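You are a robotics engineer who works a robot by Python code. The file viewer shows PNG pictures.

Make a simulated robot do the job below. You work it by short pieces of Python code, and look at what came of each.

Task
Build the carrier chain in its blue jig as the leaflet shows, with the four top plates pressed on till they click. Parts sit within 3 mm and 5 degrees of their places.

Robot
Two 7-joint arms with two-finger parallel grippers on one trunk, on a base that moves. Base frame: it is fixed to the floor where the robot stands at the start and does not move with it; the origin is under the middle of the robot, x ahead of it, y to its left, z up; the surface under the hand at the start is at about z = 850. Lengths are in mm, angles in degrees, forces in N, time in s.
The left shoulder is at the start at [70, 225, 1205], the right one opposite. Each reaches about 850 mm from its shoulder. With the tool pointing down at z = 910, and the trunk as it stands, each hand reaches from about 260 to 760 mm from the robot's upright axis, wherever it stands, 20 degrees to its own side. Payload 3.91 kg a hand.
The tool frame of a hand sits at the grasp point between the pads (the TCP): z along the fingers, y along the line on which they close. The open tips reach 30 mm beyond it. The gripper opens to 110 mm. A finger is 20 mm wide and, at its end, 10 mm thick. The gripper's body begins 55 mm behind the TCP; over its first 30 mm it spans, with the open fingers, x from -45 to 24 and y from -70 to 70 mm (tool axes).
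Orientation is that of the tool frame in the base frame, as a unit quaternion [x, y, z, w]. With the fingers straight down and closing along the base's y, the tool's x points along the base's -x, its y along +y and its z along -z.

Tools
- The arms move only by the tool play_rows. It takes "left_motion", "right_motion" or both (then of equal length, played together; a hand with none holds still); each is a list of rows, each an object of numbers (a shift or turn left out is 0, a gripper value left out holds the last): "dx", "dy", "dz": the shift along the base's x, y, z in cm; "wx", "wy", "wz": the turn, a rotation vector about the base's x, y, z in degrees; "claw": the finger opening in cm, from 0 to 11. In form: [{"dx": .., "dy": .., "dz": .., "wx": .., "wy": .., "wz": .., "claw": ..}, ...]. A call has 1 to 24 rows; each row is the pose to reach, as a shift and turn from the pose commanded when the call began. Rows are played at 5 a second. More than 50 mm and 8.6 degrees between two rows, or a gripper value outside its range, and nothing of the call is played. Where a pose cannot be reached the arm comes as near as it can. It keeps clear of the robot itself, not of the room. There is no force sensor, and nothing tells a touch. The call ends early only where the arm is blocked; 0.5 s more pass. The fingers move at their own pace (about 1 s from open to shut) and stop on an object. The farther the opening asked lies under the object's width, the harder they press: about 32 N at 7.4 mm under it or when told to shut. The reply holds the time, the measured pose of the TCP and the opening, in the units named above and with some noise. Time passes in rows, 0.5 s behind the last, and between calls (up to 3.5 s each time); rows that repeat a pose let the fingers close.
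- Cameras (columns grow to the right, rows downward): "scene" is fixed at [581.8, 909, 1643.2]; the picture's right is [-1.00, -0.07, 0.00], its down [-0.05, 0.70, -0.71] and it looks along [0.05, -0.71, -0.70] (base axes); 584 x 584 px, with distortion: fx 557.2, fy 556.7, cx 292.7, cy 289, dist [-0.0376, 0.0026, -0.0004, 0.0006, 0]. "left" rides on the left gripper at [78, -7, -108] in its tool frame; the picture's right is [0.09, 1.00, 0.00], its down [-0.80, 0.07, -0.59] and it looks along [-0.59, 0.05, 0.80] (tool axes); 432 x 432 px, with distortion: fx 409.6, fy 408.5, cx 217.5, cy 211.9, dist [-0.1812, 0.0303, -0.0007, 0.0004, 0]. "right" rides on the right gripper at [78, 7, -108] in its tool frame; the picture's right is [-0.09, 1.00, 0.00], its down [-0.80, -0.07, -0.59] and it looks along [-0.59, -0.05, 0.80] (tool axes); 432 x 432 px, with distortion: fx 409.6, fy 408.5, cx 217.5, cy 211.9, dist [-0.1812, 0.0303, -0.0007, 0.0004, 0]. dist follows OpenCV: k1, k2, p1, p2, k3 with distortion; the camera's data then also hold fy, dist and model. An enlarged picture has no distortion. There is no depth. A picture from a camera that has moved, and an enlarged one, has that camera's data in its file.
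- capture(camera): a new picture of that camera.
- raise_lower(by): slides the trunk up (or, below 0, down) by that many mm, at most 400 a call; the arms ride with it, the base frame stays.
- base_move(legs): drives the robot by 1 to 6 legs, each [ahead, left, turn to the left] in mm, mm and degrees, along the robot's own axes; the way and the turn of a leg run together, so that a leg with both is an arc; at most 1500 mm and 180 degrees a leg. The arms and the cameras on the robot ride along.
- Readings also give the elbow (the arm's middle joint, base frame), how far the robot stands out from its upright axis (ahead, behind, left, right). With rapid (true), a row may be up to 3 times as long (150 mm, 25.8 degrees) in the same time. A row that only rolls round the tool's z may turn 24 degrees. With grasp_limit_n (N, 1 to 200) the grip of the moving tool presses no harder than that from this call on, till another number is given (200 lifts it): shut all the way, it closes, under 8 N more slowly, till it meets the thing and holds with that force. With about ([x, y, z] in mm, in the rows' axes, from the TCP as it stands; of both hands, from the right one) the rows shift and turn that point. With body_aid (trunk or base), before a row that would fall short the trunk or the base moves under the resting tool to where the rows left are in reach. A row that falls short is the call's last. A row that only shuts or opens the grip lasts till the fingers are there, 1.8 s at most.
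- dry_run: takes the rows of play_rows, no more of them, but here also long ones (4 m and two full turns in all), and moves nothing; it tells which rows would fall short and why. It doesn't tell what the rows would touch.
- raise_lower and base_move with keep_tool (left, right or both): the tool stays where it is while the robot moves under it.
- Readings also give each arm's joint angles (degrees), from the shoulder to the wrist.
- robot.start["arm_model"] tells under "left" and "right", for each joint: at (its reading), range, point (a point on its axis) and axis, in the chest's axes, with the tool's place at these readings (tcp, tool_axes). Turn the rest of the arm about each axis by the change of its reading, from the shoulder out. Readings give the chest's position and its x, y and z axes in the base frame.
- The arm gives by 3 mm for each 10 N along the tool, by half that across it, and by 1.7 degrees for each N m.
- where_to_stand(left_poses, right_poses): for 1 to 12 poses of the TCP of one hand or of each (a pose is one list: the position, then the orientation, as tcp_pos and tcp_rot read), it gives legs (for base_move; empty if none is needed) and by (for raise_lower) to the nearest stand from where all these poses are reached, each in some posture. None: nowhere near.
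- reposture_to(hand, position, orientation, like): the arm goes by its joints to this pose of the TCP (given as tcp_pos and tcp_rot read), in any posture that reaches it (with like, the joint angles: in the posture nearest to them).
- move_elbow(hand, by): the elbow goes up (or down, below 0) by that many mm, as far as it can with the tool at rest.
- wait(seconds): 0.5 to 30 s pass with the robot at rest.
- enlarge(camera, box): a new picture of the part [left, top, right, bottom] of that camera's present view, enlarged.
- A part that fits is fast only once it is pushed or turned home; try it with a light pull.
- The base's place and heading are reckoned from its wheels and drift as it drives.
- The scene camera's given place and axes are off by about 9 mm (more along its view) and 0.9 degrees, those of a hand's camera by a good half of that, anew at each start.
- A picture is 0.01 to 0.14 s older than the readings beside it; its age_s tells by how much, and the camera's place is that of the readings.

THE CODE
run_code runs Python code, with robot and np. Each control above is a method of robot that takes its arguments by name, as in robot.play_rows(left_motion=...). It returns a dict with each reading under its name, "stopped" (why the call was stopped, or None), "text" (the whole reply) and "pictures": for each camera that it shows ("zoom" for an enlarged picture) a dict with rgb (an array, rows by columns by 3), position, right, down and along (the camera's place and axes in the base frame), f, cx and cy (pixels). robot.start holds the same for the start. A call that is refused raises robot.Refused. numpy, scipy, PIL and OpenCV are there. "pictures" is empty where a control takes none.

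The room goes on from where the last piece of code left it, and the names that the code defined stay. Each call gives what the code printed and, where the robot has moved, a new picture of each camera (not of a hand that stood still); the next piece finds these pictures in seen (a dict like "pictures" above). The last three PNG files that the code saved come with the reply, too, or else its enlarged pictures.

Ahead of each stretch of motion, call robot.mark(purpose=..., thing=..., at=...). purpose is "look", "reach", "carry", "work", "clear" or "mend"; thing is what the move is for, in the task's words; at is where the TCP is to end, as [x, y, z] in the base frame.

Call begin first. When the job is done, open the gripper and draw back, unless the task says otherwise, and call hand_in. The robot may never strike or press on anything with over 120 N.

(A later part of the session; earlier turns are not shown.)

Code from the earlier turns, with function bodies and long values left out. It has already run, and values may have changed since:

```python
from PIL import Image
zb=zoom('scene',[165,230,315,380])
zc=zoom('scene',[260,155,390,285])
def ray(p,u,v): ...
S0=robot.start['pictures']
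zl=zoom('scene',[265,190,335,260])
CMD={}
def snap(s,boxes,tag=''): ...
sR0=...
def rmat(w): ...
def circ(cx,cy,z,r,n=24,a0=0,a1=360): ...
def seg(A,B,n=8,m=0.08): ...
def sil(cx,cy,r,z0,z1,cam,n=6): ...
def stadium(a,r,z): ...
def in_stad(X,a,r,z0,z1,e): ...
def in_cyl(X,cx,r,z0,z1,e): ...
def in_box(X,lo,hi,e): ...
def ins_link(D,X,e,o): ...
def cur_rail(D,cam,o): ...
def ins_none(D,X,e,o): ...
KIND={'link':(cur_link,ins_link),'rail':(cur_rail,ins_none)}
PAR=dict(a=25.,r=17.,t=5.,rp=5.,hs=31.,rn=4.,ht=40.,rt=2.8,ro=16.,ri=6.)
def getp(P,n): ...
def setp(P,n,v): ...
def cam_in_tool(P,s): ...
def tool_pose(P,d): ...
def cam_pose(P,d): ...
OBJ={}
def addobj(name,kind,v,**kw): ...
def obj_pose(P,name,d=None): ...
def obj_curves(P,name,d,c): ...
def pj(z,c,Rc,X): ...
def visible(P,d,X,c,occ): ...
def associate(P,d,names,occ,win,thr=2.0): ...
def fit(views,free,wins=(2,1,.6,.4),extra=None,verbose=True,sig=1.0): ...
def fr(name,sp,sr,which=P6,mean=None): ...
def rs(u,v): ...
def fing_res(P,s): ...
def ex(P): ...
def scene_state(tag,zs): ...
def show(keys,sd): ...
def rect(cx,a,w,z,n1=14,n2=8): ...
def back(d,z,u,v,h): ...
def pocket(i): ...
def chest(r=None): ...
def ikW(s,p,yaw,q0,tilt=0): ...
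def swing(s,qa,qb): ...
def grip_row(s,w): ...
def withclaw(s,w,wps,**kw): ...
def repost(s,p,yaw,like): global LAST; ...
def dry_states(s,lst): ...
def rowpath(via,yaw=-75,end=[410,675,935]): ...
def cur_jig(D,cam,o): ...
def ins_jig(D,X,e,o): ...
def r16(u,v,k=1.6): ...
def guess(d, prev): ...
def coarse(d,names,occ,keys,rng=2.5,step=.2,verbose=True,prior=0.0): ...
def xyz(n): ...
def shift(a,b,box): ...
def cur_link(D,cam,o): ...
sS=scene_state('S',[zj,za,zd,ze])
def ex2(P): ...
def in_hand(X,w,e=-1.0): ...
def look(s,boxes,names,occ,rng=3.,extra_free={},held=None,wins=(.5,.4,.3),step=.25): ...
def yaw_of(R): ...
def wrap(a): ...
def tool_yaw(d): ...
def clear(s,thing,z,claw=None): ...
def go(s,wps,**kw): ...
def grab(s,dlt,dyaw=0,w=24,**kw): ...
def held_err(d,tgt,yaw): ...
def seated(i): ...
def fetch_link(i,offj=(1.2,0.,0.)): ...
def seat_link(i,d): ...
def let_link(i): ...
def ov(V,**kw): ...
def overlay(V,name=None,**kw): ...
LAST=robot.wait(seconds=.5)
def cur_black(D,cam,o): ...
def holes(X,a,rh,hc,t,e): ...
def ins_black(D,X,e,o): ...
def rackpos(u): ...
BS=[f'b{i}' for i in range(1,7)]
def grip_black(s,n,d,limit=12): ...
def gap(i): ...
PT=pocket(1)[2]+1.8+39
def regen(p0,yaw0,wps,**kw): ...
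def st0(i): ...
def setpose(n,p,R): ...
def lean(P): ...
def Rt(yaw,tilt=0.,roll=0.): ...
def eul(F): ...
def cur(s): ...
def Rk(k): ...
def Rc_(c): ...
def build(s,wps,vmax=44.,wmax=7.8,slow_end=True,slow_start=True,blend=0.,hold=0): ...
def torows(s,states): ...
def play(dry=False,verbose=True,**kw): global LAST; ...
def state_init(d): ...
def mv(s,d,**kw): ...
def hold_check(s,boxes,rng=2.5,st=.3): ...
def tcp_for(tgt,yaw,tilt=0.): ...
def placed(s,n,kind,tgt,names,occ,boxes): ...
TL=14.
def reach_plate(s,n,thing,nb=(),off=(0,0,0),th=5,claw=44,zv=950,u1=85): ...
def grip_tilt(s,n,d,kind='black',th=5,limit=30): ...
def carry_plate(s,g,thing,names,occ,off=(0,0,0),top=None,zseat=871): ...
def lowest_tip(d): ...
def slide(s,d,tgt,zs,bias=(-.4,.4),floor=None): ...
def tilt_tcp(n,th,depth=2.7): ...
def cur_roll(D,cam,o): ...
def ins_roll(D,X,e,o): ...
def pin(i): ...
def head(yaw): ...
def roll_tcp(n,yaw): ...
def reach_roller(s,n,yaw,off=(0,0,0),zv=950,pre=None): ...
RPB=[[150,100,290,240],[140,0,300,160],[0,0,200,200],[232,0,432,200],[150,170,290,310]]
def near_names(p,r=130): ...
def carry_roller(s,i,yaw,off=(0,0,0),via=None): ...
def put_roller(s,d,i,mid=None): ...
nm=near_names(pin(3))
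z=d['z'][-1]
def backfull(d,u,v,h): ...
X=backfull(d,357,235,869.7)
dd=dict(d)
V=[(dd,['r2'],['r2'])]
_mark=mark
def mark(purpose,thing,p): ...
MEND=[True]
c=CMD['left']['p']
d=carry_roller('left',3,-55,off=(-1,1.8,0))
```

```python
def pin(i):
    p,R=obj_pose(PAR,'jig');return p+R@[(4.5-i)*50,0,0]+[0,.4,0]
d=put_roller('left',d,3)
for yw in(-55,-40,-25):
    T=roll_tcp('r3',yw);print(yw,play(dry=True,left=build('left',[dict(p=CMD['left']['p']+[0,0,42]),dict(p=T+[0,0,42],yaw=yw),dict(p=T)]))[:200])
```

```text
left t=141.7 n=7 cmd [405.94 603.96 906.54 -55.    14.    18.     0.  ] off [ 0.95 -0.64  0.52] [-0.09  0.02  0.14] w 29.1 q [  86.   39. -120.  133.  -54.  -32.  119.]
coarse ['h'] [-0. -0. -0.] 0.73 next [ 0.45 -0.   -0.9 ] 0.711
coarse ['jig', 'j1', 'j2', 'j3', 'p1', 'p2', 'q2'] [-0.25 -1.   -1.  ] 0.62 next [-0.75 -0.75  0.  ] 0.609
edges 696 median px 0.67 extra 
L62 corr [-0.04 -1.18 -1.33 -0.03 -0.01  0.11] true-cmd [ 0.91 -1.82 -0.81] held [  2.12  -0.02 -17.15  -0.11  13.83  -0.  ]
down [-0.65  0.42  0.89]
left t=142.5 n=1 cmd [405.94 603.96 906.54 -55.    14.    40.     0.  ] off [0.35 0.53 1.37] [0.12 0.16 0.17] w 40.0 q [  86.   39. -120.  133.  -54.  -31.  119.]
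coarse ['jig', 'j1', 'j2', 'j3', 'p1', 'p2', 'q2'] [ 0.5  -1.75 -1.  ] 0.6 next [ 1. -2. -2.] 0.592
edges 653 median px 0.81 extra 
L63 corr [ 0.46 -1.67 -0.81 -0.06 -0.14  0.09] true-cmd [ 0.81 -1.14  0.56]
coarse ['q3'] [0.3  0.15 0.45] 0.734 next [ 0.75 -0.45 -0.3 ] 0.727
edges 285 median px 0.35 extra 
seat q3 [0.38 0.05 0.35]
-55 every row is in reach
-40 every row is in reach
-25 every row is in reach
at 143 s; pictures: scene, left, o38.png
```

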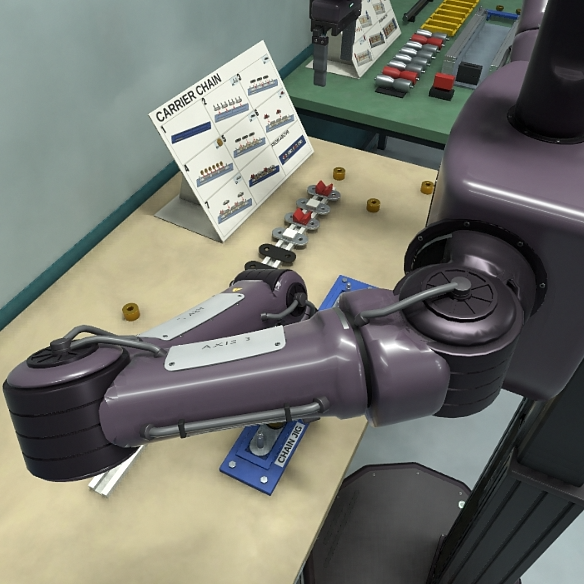

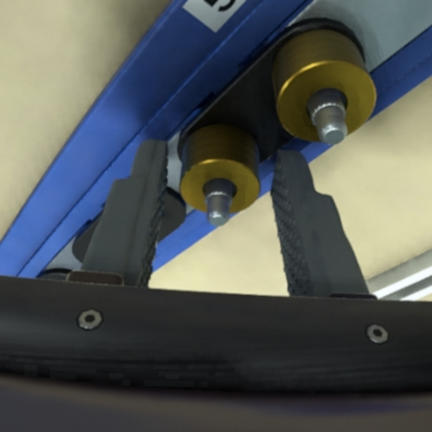

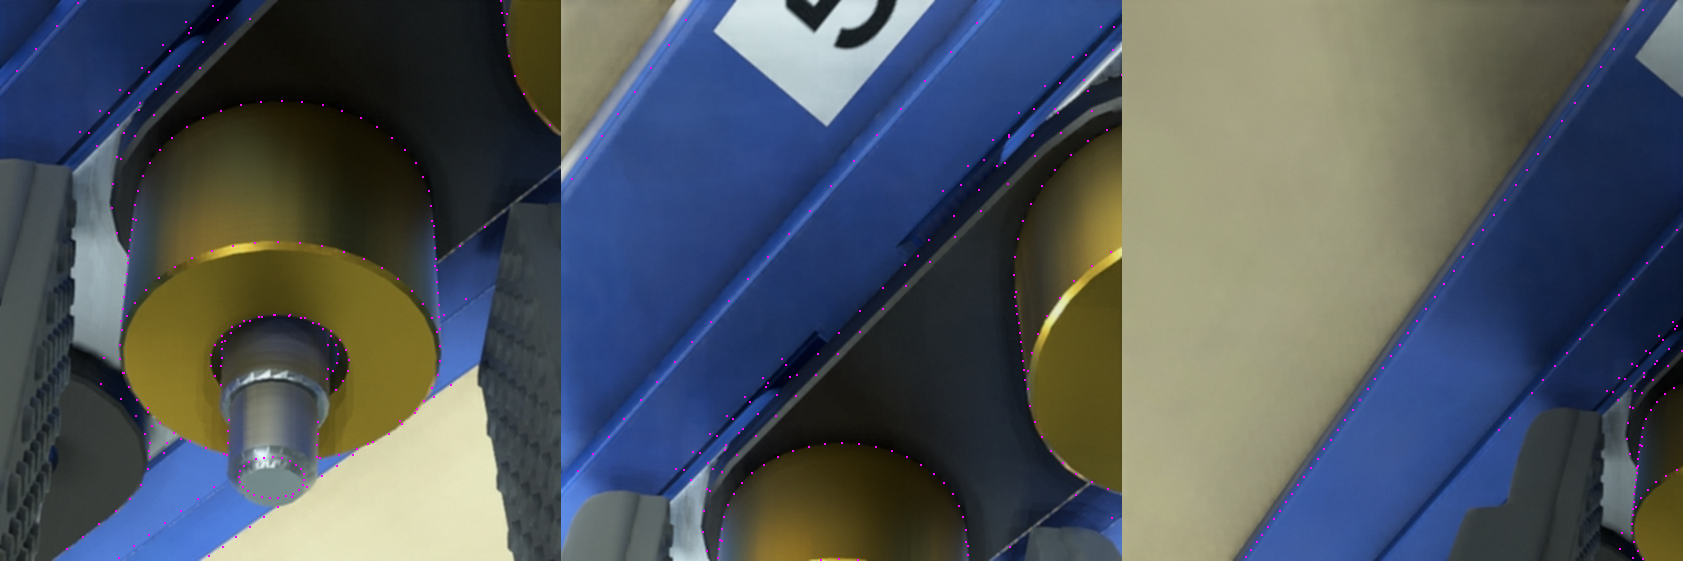

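```python
print([backfull(dict(sS,full=S0['scene']),u,v,850) for u,v in((224,241),(154,215),(314,152))])
def carry_roller(s,i,yaw,off=(0,0,0),via=None):
    g=pin(i);T=tcp_for([g[0],g[1],PT+24],yaw,TL)+off;mark('carry','roller',T-[0,0,38]);c=CMD[s]['p'];v=T-c;v[2]=0;L_=np.linalg.norm(v);w=v/L_;y0=CMD[s]['yaw']
    wp=via or [dict(p=[*(c+w*5)[:2],912],blend=12),dict(p=[*(T-w*115)[:2],914],yaw=y0+(yaw-y0)*max(0,1-115/L_),blend=25),dict(p=[*(T-w*50)[:2],T[2]+7],yaw=y0+(yaw-y0)*(1-40/L_),blend=15)]
    go(s,wp+[dict(p=T-w*5+[0,0,7],yaw=yaw,blend=5),dict(p=T,yaw=yaw)],vmax=36)
    if LAST[s+'_gripper_width']<27: raise RuntimeError('lost it')
    nm=near_names(g);d=look(s,RPB,nm,['h']+nm,held='h')
    e=held_err(d,g,0)[0];print(e,'axis',obj_pose(PAR,'h',d)[1][:,2]*57.3);ov(d['V'],sc=1.3,cols=3);return d
clear('left','roller',948)
d=reach_roller('left','r3',-50,off=(-1.5,0,0))
d=carry_roller('left',4,-55,off=(-.8,1.6,0))
```

```text
[array([719.39, 296.67, 850.  ]), array([909.53, 291.44, 850.  ]), array([ 695.53, -118.97,  850.  ])]
left t=143.2 n=1 cmd [405.94 603.96 948.   -55.    14.    40.     0.  ] off [ 0.21 -1.28 -0.43] [-0.01  0.08  0.18] w 40.0 q [  92.   39. -117.  138.  -60.  -26.  126.]
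left t=146.6 n=11 cmd [757.53 566.34 891.06 -50.    14.    46.     0.  ] off [0.84 1.55 0.01] [-0.11 -0.05 -0.16] w 45.9 q [  85.    7. -115.   50.  -52.   12.   89.]
coarse ['r3'] [-0.4  0.   1.2] 0.682 next [ 0.4 -0.8 -0. ] 0.677
edges 291 median px 0.25 extra 
roller [762.7  561.6  870.57] step [ 0.47 -1.7  -4.11]
left t=148.1 n=3 cmd [758.   564.64 886.96 -50.    14.    18.     0.  ] off [-0.2   1.07 -0.02] [-0.05  0.08 -0.22] w 29.5 q [  84.    7. -116.   49.  -51.   13.   89.]
expected [  1.85   0.   -17.36]
coarse ['h'] [-0.3 -0.1  0.3] 0.683 next [ 0.3  0.1 -0.7] 0.667
edges 222 median px 0.23 extra 
held [  1.72  -0.03 -17.3    0.02  13.94   0.  ]
left t=151.9 n=13 cmd [405.76 553.85 945.07 -55.    14.    18.     0.  ] off [ 0.2  -0.8   0.23] [-0.04 -0.04 -0.22] w 29.4 q [  90.   26. -113.  133.  -62.  -26.  135.]
coarse ['h'] [-0.   -0.   -0.15] 0.74 next [-0.45 -0.    0.75] 0.715
coarse ['jig', 'j1', 'j2', 'j3', 'p1', 'p2', 'p3', 'q2', 'q3'] [-0.25 -0.25 -0.25] 0.635 next [ 0.   -0.5  -1.25] 0.627
edges 1025 median px 0.54 extra 
L66 corr [-0.16 -0.36 -0.53 -0.04 -0.09  0.2 ] true-cmd [ 0.03 -1.16 -0.3 ] held [  1.68  -0.05 -17.32   0.01  13.98  -0.  ]
[  0.77  -0.43 -64.48] axis [-0.15  0.09 57.3 ]
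at 152 s; pictures: scene, left, o39.png, o40.png, o41.png
```

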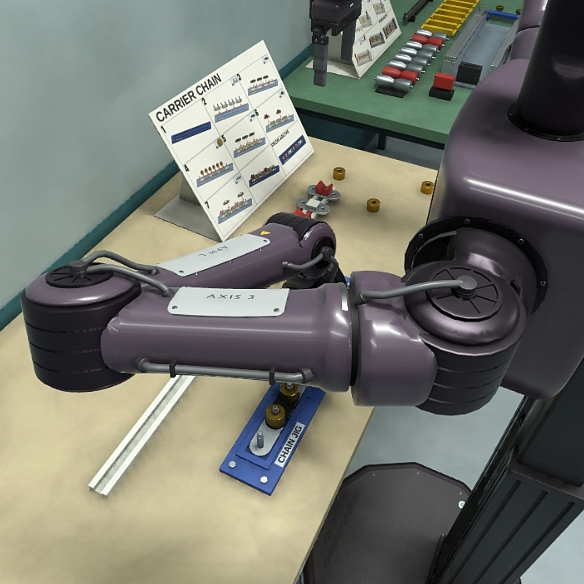

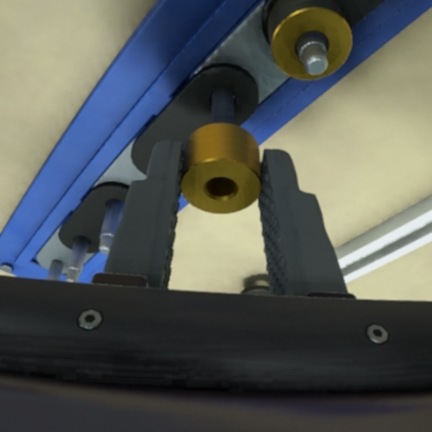

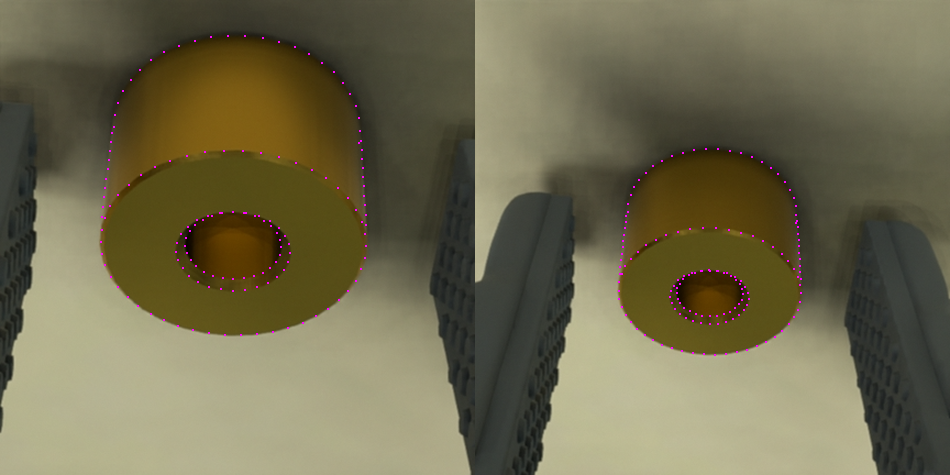

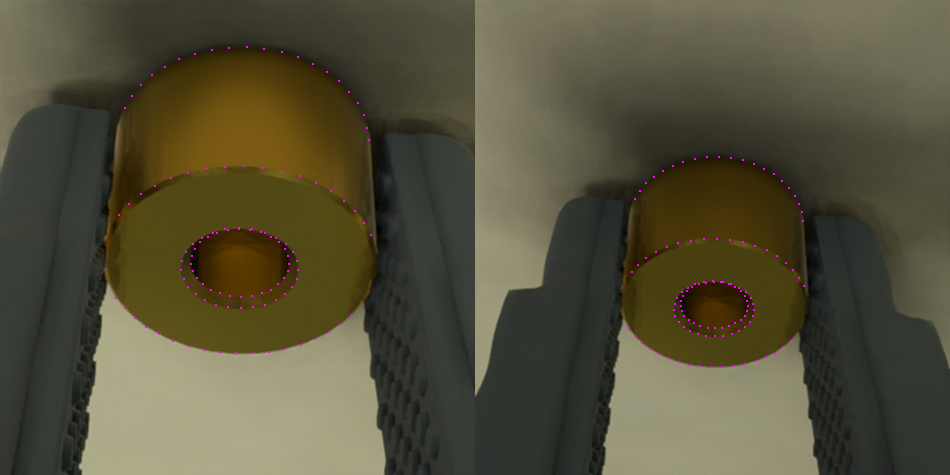

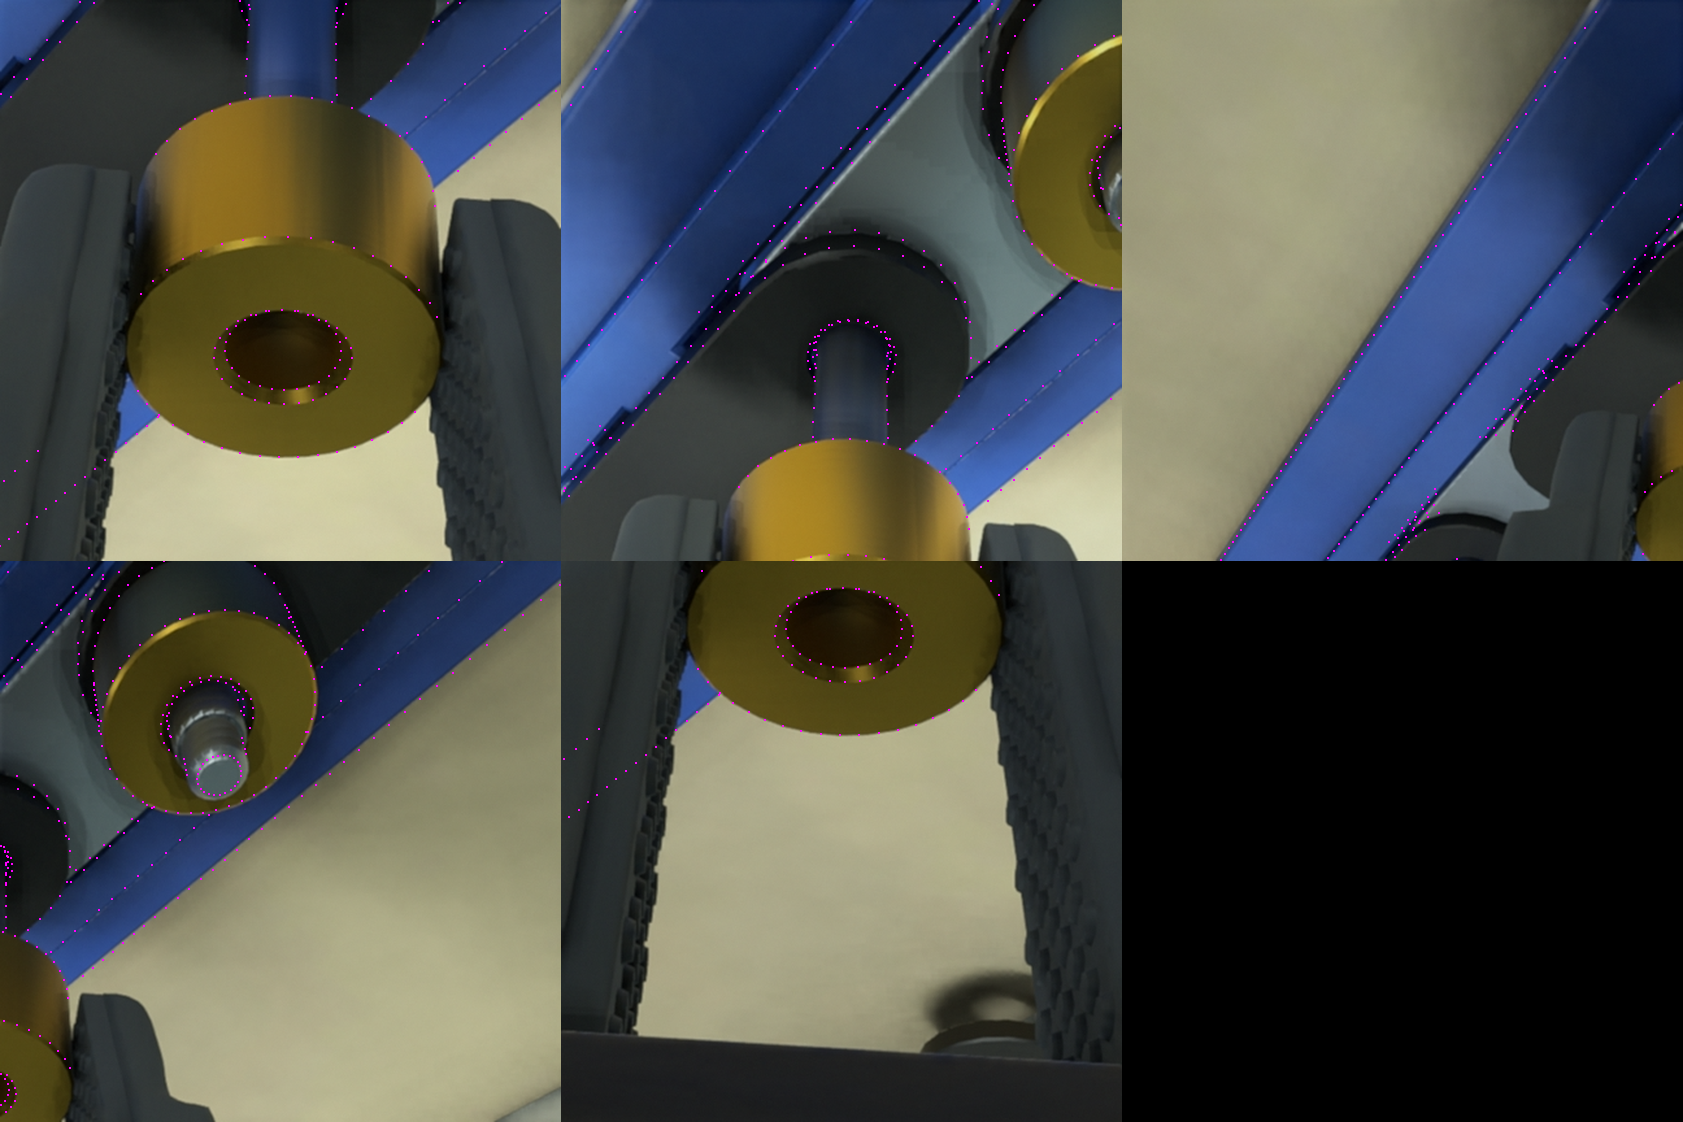

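```python
d=put_roller('left',d,4)
c=CMD['left']['p'];mark('clear','roller',[500,930,1000])
go('left',[dict(p=[c[0],c[1],958],blend=20),dict(p=[500,930,1000],yaw=-45,tilt=0)])
for n in('r5','r4','r6'):
    T=roll_tcp(n,55)
    p=build('right',[dict(p=T+[0,0,60],yaw=55,tilt=TL,claw=46,blend=25),dict(p=T+[0,0,5])])
    print(n,len(p),play(dry=True,right=p)[:150],'|',play(dry=True,right=p+[np.r_[406,392,945,55,TL,20,0],np.r_[410,660,925,90,TL,20,0]])[:250])
```

```text
left t=153.7 n=7 cmd [406.53 553.41 907.49 -55.    14.    18.     0.  ] off [ 0.81 -0.74 -0.14] [-0.   -0.11 -0.22] w 29.4 q [  85.   26. -117.  128.  -58.  -31.  129.]
coarse ['h'] [-0.15 -0.    0.15] 0.757 next [ 0.3   0.15 -0.75] 0.734
coarse ['jig', 'j1', 'j2', 'j3', 'p1', 'p2', 'p3', 'q2', 'q3'] [-0.5  -0.75  0.  ] 0.597 next [ 0. -1. -1.] 0.581
edges 828 median px 0.45 extra 
L67 corr [-0.44 -0.81 -0.28 -0.01  0.05  0.05] true-cmd [ 0.37 -1.55 -0.42] held [  1.5   -0.05 -17.06   0.04  14.03  -0.  ]
down [-0.17  0.19 -0.38]
left t=154.5 n=1 cmd [406.53 553.41 907.49 -55.    14.    40.     0.  ] off [ 0.49  0.04 -0.15] [-0.02 -0.01 -0.27] w 40.1 q [  85.   26. -117.  128.  -58.  -31.  129.]
coarse ['jig', 'j1', 'j2', 'j3', 'p1', 'p2', 'p3', 'q2', 'q3'] [-0.25 -1.    0.25] 0.591 next [-0.75 -0.75  1.25] 0.578
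edges 659 median px 0.6 extra 
L68 corr [-0.26 -1.02 -0.07 -0.04  0.03  0.08] true-cmd [ 0.23 -0.98 -0.23]
coarse ['q4'] [-0.3 -0.  -0.3] 0.734 next [ 0.15 -0.6  -1.2 ] 0.715
edges 285 median px 0.3 extra 
seat q4 [-0.34  0.09 -0.24]
left t=157.8 n=12 cmd [ 500.  930. 1000.  -45.    0.   40.    0.] off [ 0.88  0.32 -0.81] [0.04 0.02 0.2 ] w 40.1 q [ 104.   85. -112.  112.  -83.   -2.   72.]
r5 13 every row is in reach | every row is in reach
r4 11 every row is in reach | every row is in reach
r6 11 every row is in reach | right hand would fall short: row 13 (row 13: joint 1, 2 at its end (1 is at the shoulder); short by 247.0 mm and 32.0 degrees; another posture of the arm reaches the last pose; with body_aid the robot looks for a place from which the rows are in reac
at 158 s; pictures: scene, left, o42.png
```

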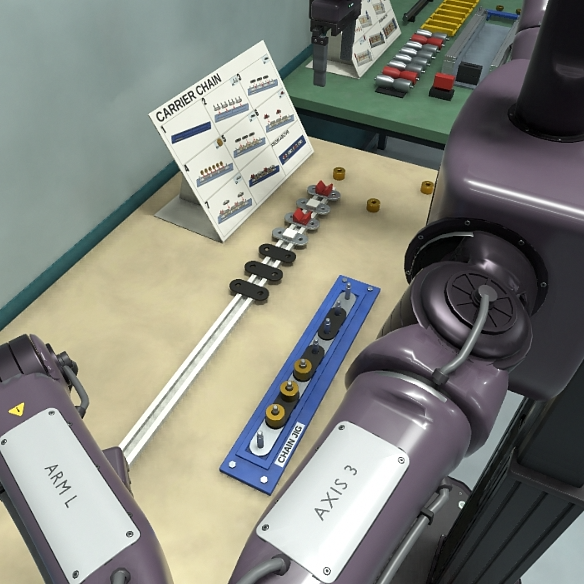

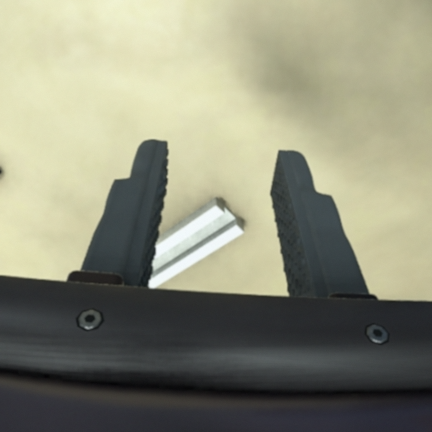

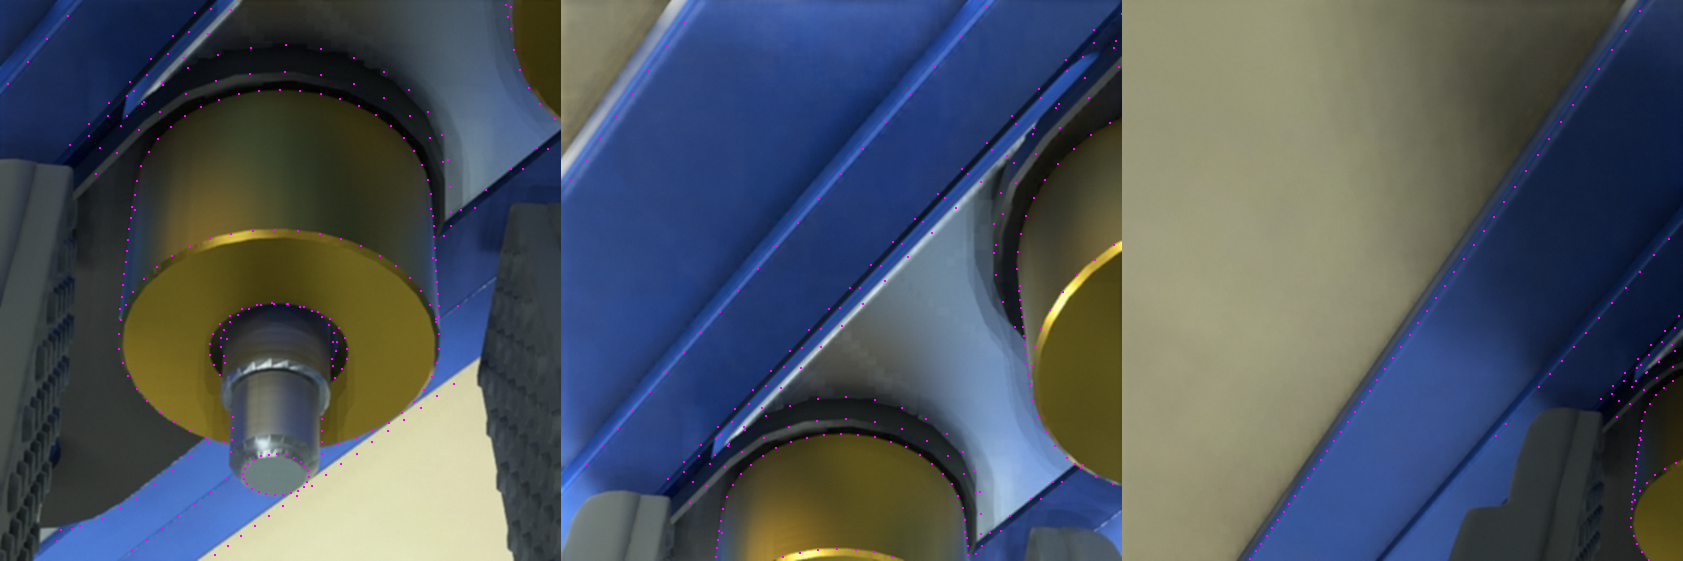

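```python
PAR.update(tt=6.,rtc=5.0,rth=4.1,htc=.9,wx=13.,wy=13.,wh=5.,vx=15.5,vy=13.,vh=22.,vb=5.,vf=2.5)
def cur_topplate(D):
    a=D['a'];C=stadium(a,D['r'],-.3)+stadium(a,D['rb'],-D['tt']+.3)
    for x in(a,-a): C+=[circ(x,0,0,D['rtc'],28),circ(x,0,-D['htc'],D['rth'],28)]
    return C
def ins_topplate(D,X,e): return in_stad(X,D['a'],D['r']-.05,-D['tt']+.2,0,e)&~holes(X,D['a'],D['rth'],D['htc'],D['tt'],e+.1)
def cur_white(D,cam,o): return cur_topplate(D)+rect(0,D['wx'],D['wy'],D['wh']-.3,10,10)+rect(0,D['wx'],D['wy'],0,10,10)
def ins_white(D,X,e,o): return ins_topplate(D,X,e)|in_box(X,[-D['wx'],-D['wy'],-1],[D['wx'],D['wy'],D['wh']-.3],e)
def cur_red(D,cam,o):
    x,y,h,b,f=D['vx'],D['vy'],D['vh'],D['vb'],D['vf'];C=cur_topplate(D)+rect(0,x,y,0,10,10)+[seg([0,-y,b],[0,y,b],10)]
    for s in(1,-1):
        C+=[seg([s*x,-y,h],[s*x,y,h],10)]
        for t in(1,-1):C+=[seg([s*x,t*y,0],[s*x,t*y,h],8),seg([0,t*y,b],[s*(x-f),t*y,h],8)]
    return C
def ins_red(D,X,e,o):
    x,y,h,b,f=D['vx'],D['vy'],D['vh'],D['vb'],D['vf']
    return ins_topplate(D,X,e)|(in_box(X,[-x,-y,-1],[x,y,h],e)&(X[...,2]<b+np.abs(X[...,0])*(h-b)/(x-f)-2*e))
KIND['white']=(cur_white,ins_white);KIND['red']=(cur_red,ins_red)
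TS=['t1','t2','t3','t4']
for i,n in enumerate(TS):
    u=292.25-60.05*(i+1);addobj(n,['white','red'][i%2],[591.61+.23*(i+1),u,0,0,0,.2],zkey=('zr','tt'))
OBJ['rail'].update(u0=30,u1=440)
sSt=scene_state('S',[zl,zc])
sR0b=dict(sR0);sR0b['z']=sR0['z'][:4]
fit([],fr('right.m',4,.3,mean=0),wins=(1,),extra=lambda P:fing_res(P,'right'));print(getp(PAR,'right.m'))
coarse(sR0b,['b6','b5','rail'],['b6','b5']+TS,['right.mrx','right.mry','right.mrz'],1.2,step=.06)
ov([(sR0b,['b6','b5','rail','r6']+TS,['b6','b5']+TS)],sc=1.35,sel=[0,1,2]);ov([(sSt,TS+['rail'],TS)],sc=2)
```

```text
edges 0 median px None extra [-1.1 -0.2  0.9 -0.2 -0.2  1.7  0.4 -1.5]
[ 1.58  2.3  -2.65 -0.17  0.29  0.21]
coarse ['b6', 'b5', 'rail'] [-0.18 -0.18 -0.18] 0.727 next [ 0.06 -0.42 -1.14] 0.563
at 158 s; pictures: o43.png, o44.png
```

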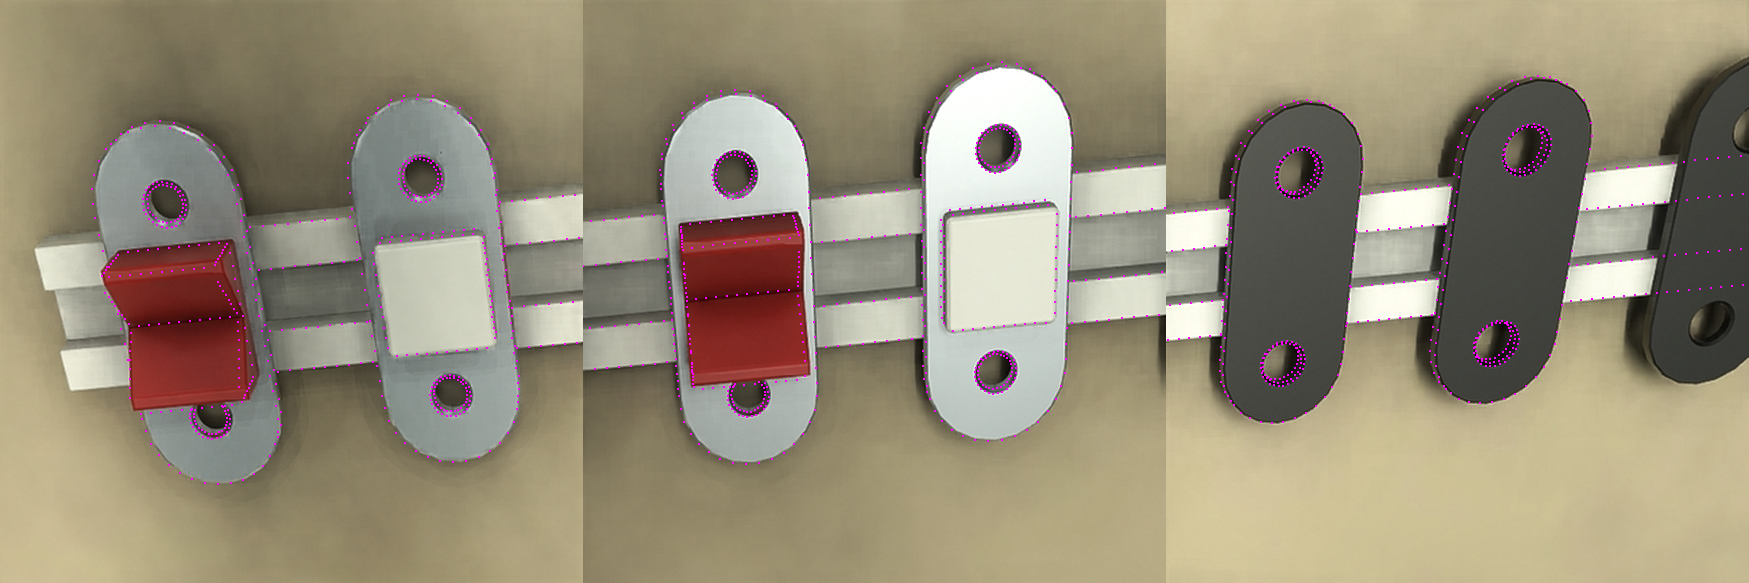

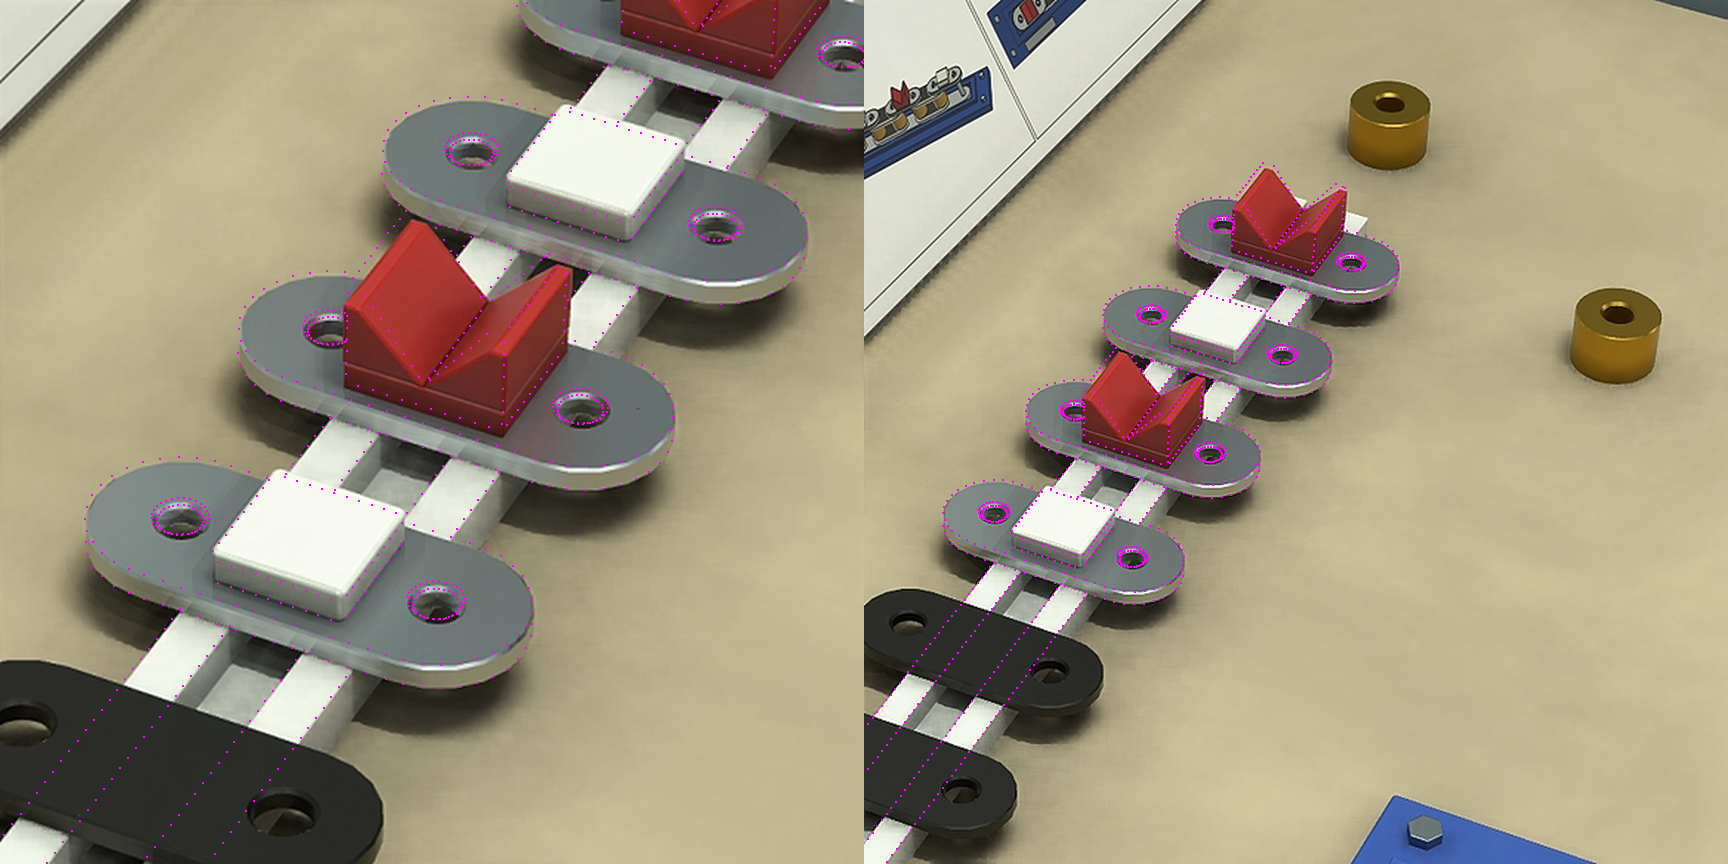

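```python
PAR.update(tt=5.,wh=6.,vy=14.,vx=15.,vh=21.,vb=5.,vf=2.)
sSt=scene_state('S',[zl,zc,zb])
V=[(sR0b,['b6','b5','b4','rail','r6']+TS,['b6','b5','b4']+TS),(sSt,TS+['b6','b5','b4','rail','r6'],TS+BS[3:])]
free={**fr('right.m',4,.4,mean=0),**fr('R0.',.6,.08,mean=0),**{k:(None,1) for k in('tt','rtc','rth','htc','wx','wy','wh','vx','vy','vh','vb','vf')},**fr('r6.',2,1,('x','y')),**fr('S.',.3,.02)}
for n in TS:free.update(fr(n+'.',1,.5,('x','y','rz')))
sd=fit(V,free,wins=(1,.7,.5,.4),extra=lambda P:fing_res(P,'right'));show(free,sd)
ov(V[:1],sc=1.35,sel=[0,1,3]);ov(V[1:],sc=2,sel=[0])
```

```text
edges 5857 median px 0.23 extra [-0.8 -0.4  0.8 -0.4  0.2  2.2  0.  -1.7]
right.mx=2.02±0.26 right.my=1.10±0.27 right.mz=-2.56±0.19 right.mrx=-0.49±0.08 right.mry=0.14±0.10 right.mrz=0.01±0.05 R0.x=0.34±0.38 R0.y=-0.41±0.21 R0.z=0.80±0.20 R0.rx=-0.02±0.07 R0.ry=-0.02±0.08 R0.rz=0.06±0.05 tt=5.14±0.04 rtc=5.09±0.02 rth=4.28±0.02 htc=0.93±0.04 wx=12.80±0.03 wy=12.87±0.04 wh=7.13±0.05 vx=15.85±0.03 vy=14.00±0.03 vh=19.25±0.13 vb=5.42±0.10 vf=2.70±0.18 r6.x=593.23±0.05 r6.y=-43.17±0.12 S.x=-9.42±0.22 S.y=-0.44±0.19 S.z=0.66±0.25 S.rx=0.39±0.01 S.ry=1.00±0.01 S.rz=0.02±0.01 t1.x=591.89±0.03 t1.y=232.19±0.04 t1.rz=0.28±0.06 t2.x=592.08±0.03 t2.y=172.07±0.05 t2.rz=0.22±0.06 t3.x=592.34±0.04 t3.y=111.98±0.06 t3.rz=0.30±0.07 t4.x=592.62±0.04 t4.y=51.89±0.07 t4.rz=0.07±0.08
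at 158 s; pictures: o45.png, o46.png
```

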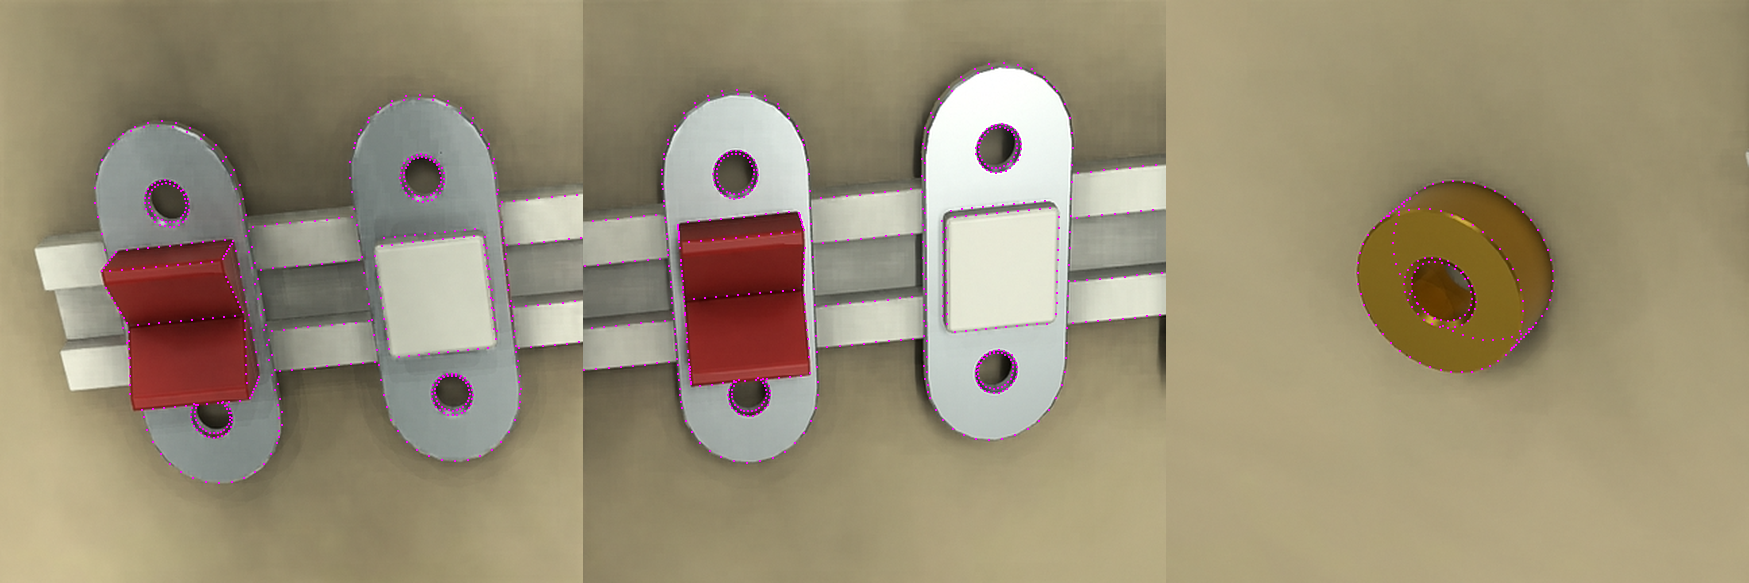

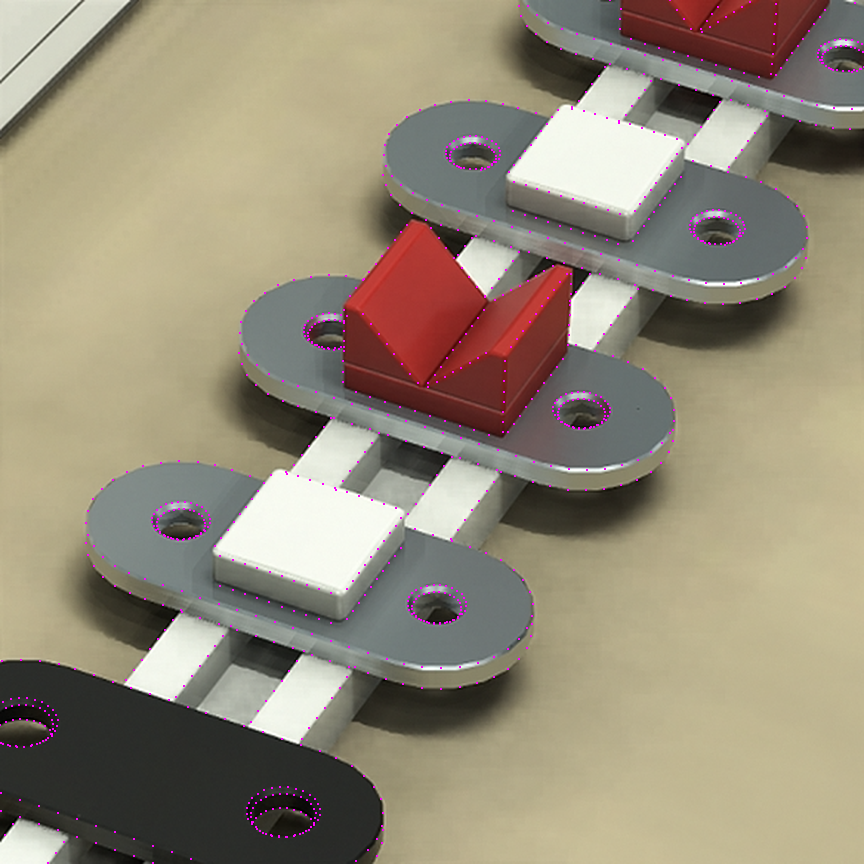

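```python
PAR['tt']=5.
T=roll_tcp('r5',55)
pre=[dict(p=T+[15,15,95],yaw=52,tilt=TL,claw=50,blend=25)]
p=build('right',pre+[dict(p=[T[0],T[1],928],yaw=55,tilt=TL,claw=46,blend=18),dict(p=T+[0,0,5])])
t=play(dry=True,right=p+[np.r_[406,392,945,55,TL,20,0],np.r_[410,660,925,90,TL,20,0]]);print(t)
assert t.startswith('every')
d=reach_roller('right','r5',55,pre=pre)
```

```text
every row is in reach
right t=160.9 n=13 cmd [376.38 -91.74 891.06  55.    14.    46.     0.  ] off [-3.98 -0.41  1.93] [-0.19  0.14  0.19] w 46.1 q [ 16. 107. -71.  87. -29.  30.  32.]
coarse ['r5'] [-1.6  1.2 -1.6] 0.659 next [-2.4  0.4 -0.4] 0.641
edges 290 median px 0.32 extra 
roller [377.46 -86.43 869.32] step [ 1.61  0.8  -7.27]
right t=163.1 n=3 cmd [378.   -90.94 883.79  55.    14.    18.     0.  ] off [-2.89 -0.93  2.16] [-0.17  0.12  0.18] w 29.3 q [ 16. 105. -70.  86. -29.  30.  32.]
expected [  1.85   0.   -17.36]
coarse ['h'] [ 0.1 -0.1  0.5] 0.698 next [ 0.7 -0.1 -0.5] 0.675
edges 216 median px 0.28 extra 
held [  2.01  -0.06 -16.94  -0.16  13.63  -0.  ]
at 163 s; pictures: scene, right, o47.png, o48.png
```

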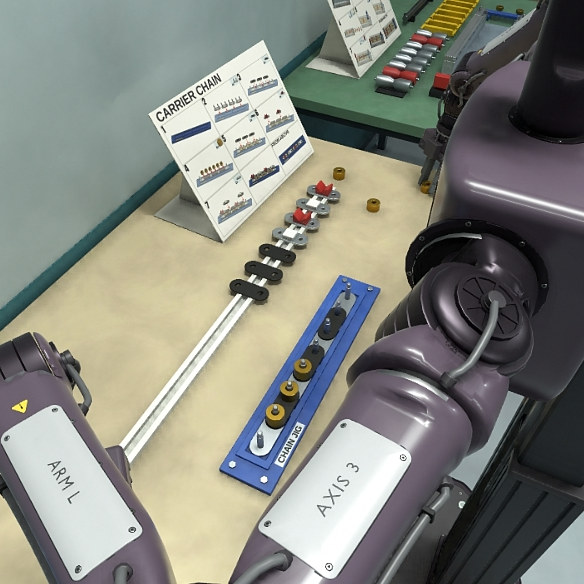

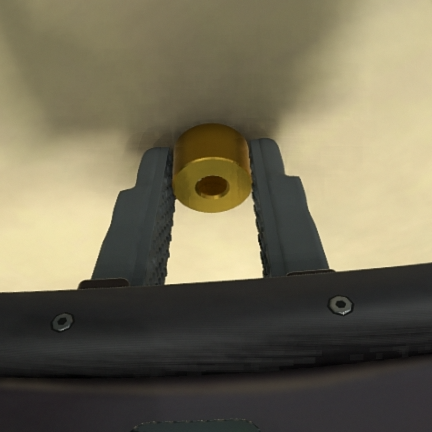

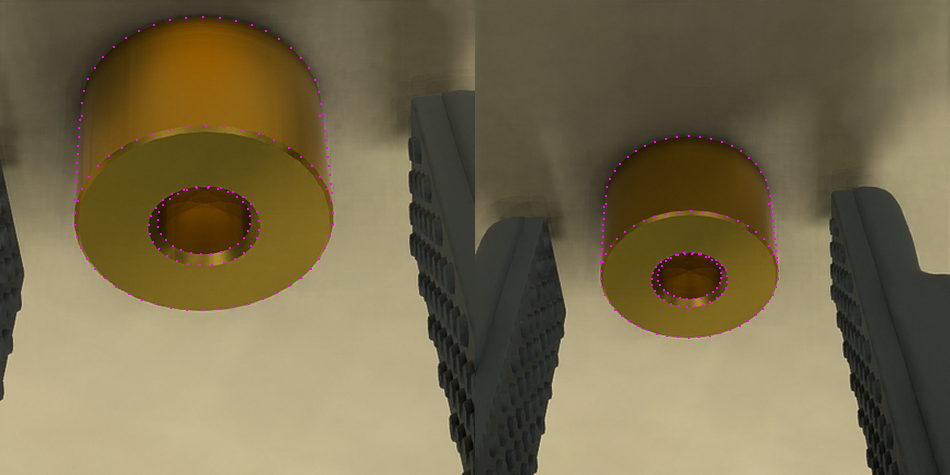

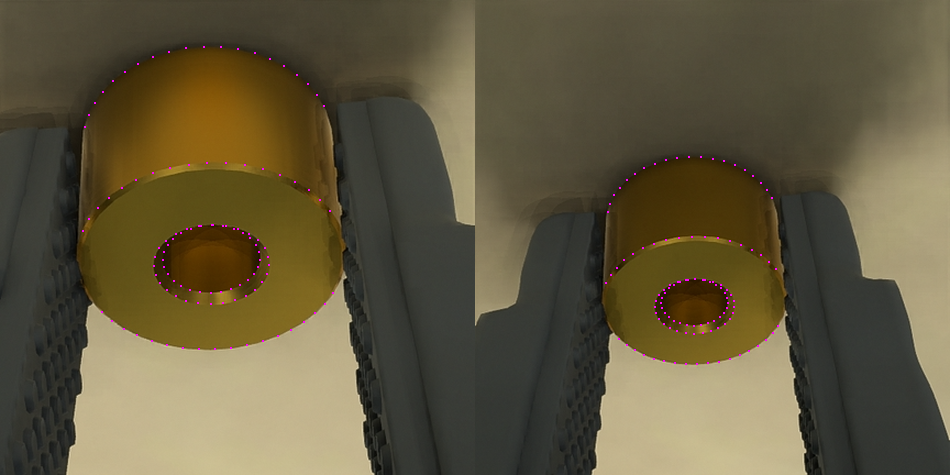

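```python
CMD['right']['p']=CMD['right']['p']+[-2,-.5,1.5]   # bookkeeping: better estimate of the commanded pose
c=CMD['right']['p'];g=pin(5);T=tcp_for([g[0],g[1],PT+24],55,TL)
def viaR(nm,zl_=914): return [dict(p=[c[0],c[1]+5,912],blend=12),dict(p=[nm,200,zl_],blend=25),dict(p=[400,280,953],blend=20)]
for nm in(385,400,370,355):
  for zl_ in(914,930):
    p=build('right',viaR(nm,zl_)+[dict(p=T+[0,-5,7],blend=5),dict(p=T)],vmax=36)
    print(nm,zl_,len(p),play(dry=True,right=p)[:130],'|',play(dry=True,right=p+[np.r_[410,660,925,90,TL,20,0]])[:100])
```

```text
385 914 19 every row is in reach | every row is in reach
385 930 19 every row is in reach | every row is in reach
400 914 19 every row is in reach | every row is in reach
400 930 19 every row is in reach | every row is in reach
370 914 19 every row is in reach | every row is in reach
370 930 19 every row is in reach | every row is in reach
355 914 19 every row is in reach | every row is in reach
355 930 19 every row is in reach | every row is in reach
at 163 s; pictures: scene
```

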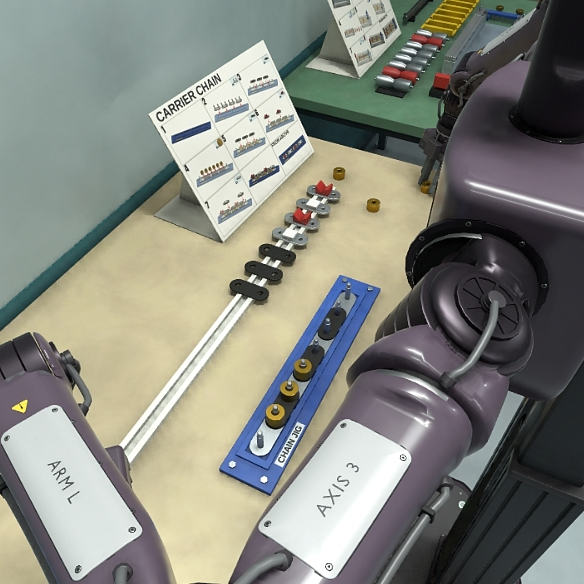

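```python
via=[dict(p=[c[0],c[1]+5,912],blend=12),dict(p=[396,190,916],blend=25),dict(p=[402,275,958],blend=20),dict(p=[T[0],T[1]-30,957],blend=15)]
d=carry_roller('right',5,55,via=via)
sRj=d
```

```text
right t=168.0 n=19 cmd [406.52 492.52 944.65  55.    14.    18.     0.  ] off [ 0.34  0.09 -0.18] [-0.02  0.26  0.15] w 29.3 q [ 70.  31. -94. 131. -79. -32. 131.]
coarse ['h'] [-0. -0. -0.] 0.759 next [ 0.6 -0.  -0.9] 0.727
coarse ['jig', 'j2', 'j3', 'j4', 'p1', 'p2', 'p3', 'q3', 'q4'] [-0.75  0.25  0.5 ] 0.628 next [-0.5  0.5 -0.5] 0.62
edges 1009 median px 0.58 extra 
R71 corr [-0.62  0.32  0.07 -0.02 -0.06  0.01] true-cmd [-0.27  0.41 -0.11] held [  1.97  -0.06 -16.86  -0.16  13.62  -0.  ]
[  0.38  -0.36 -64.74] axis [-0.15 -0.18 57.3 ]
at 168 s; pictures: scene, right, o49.png
```

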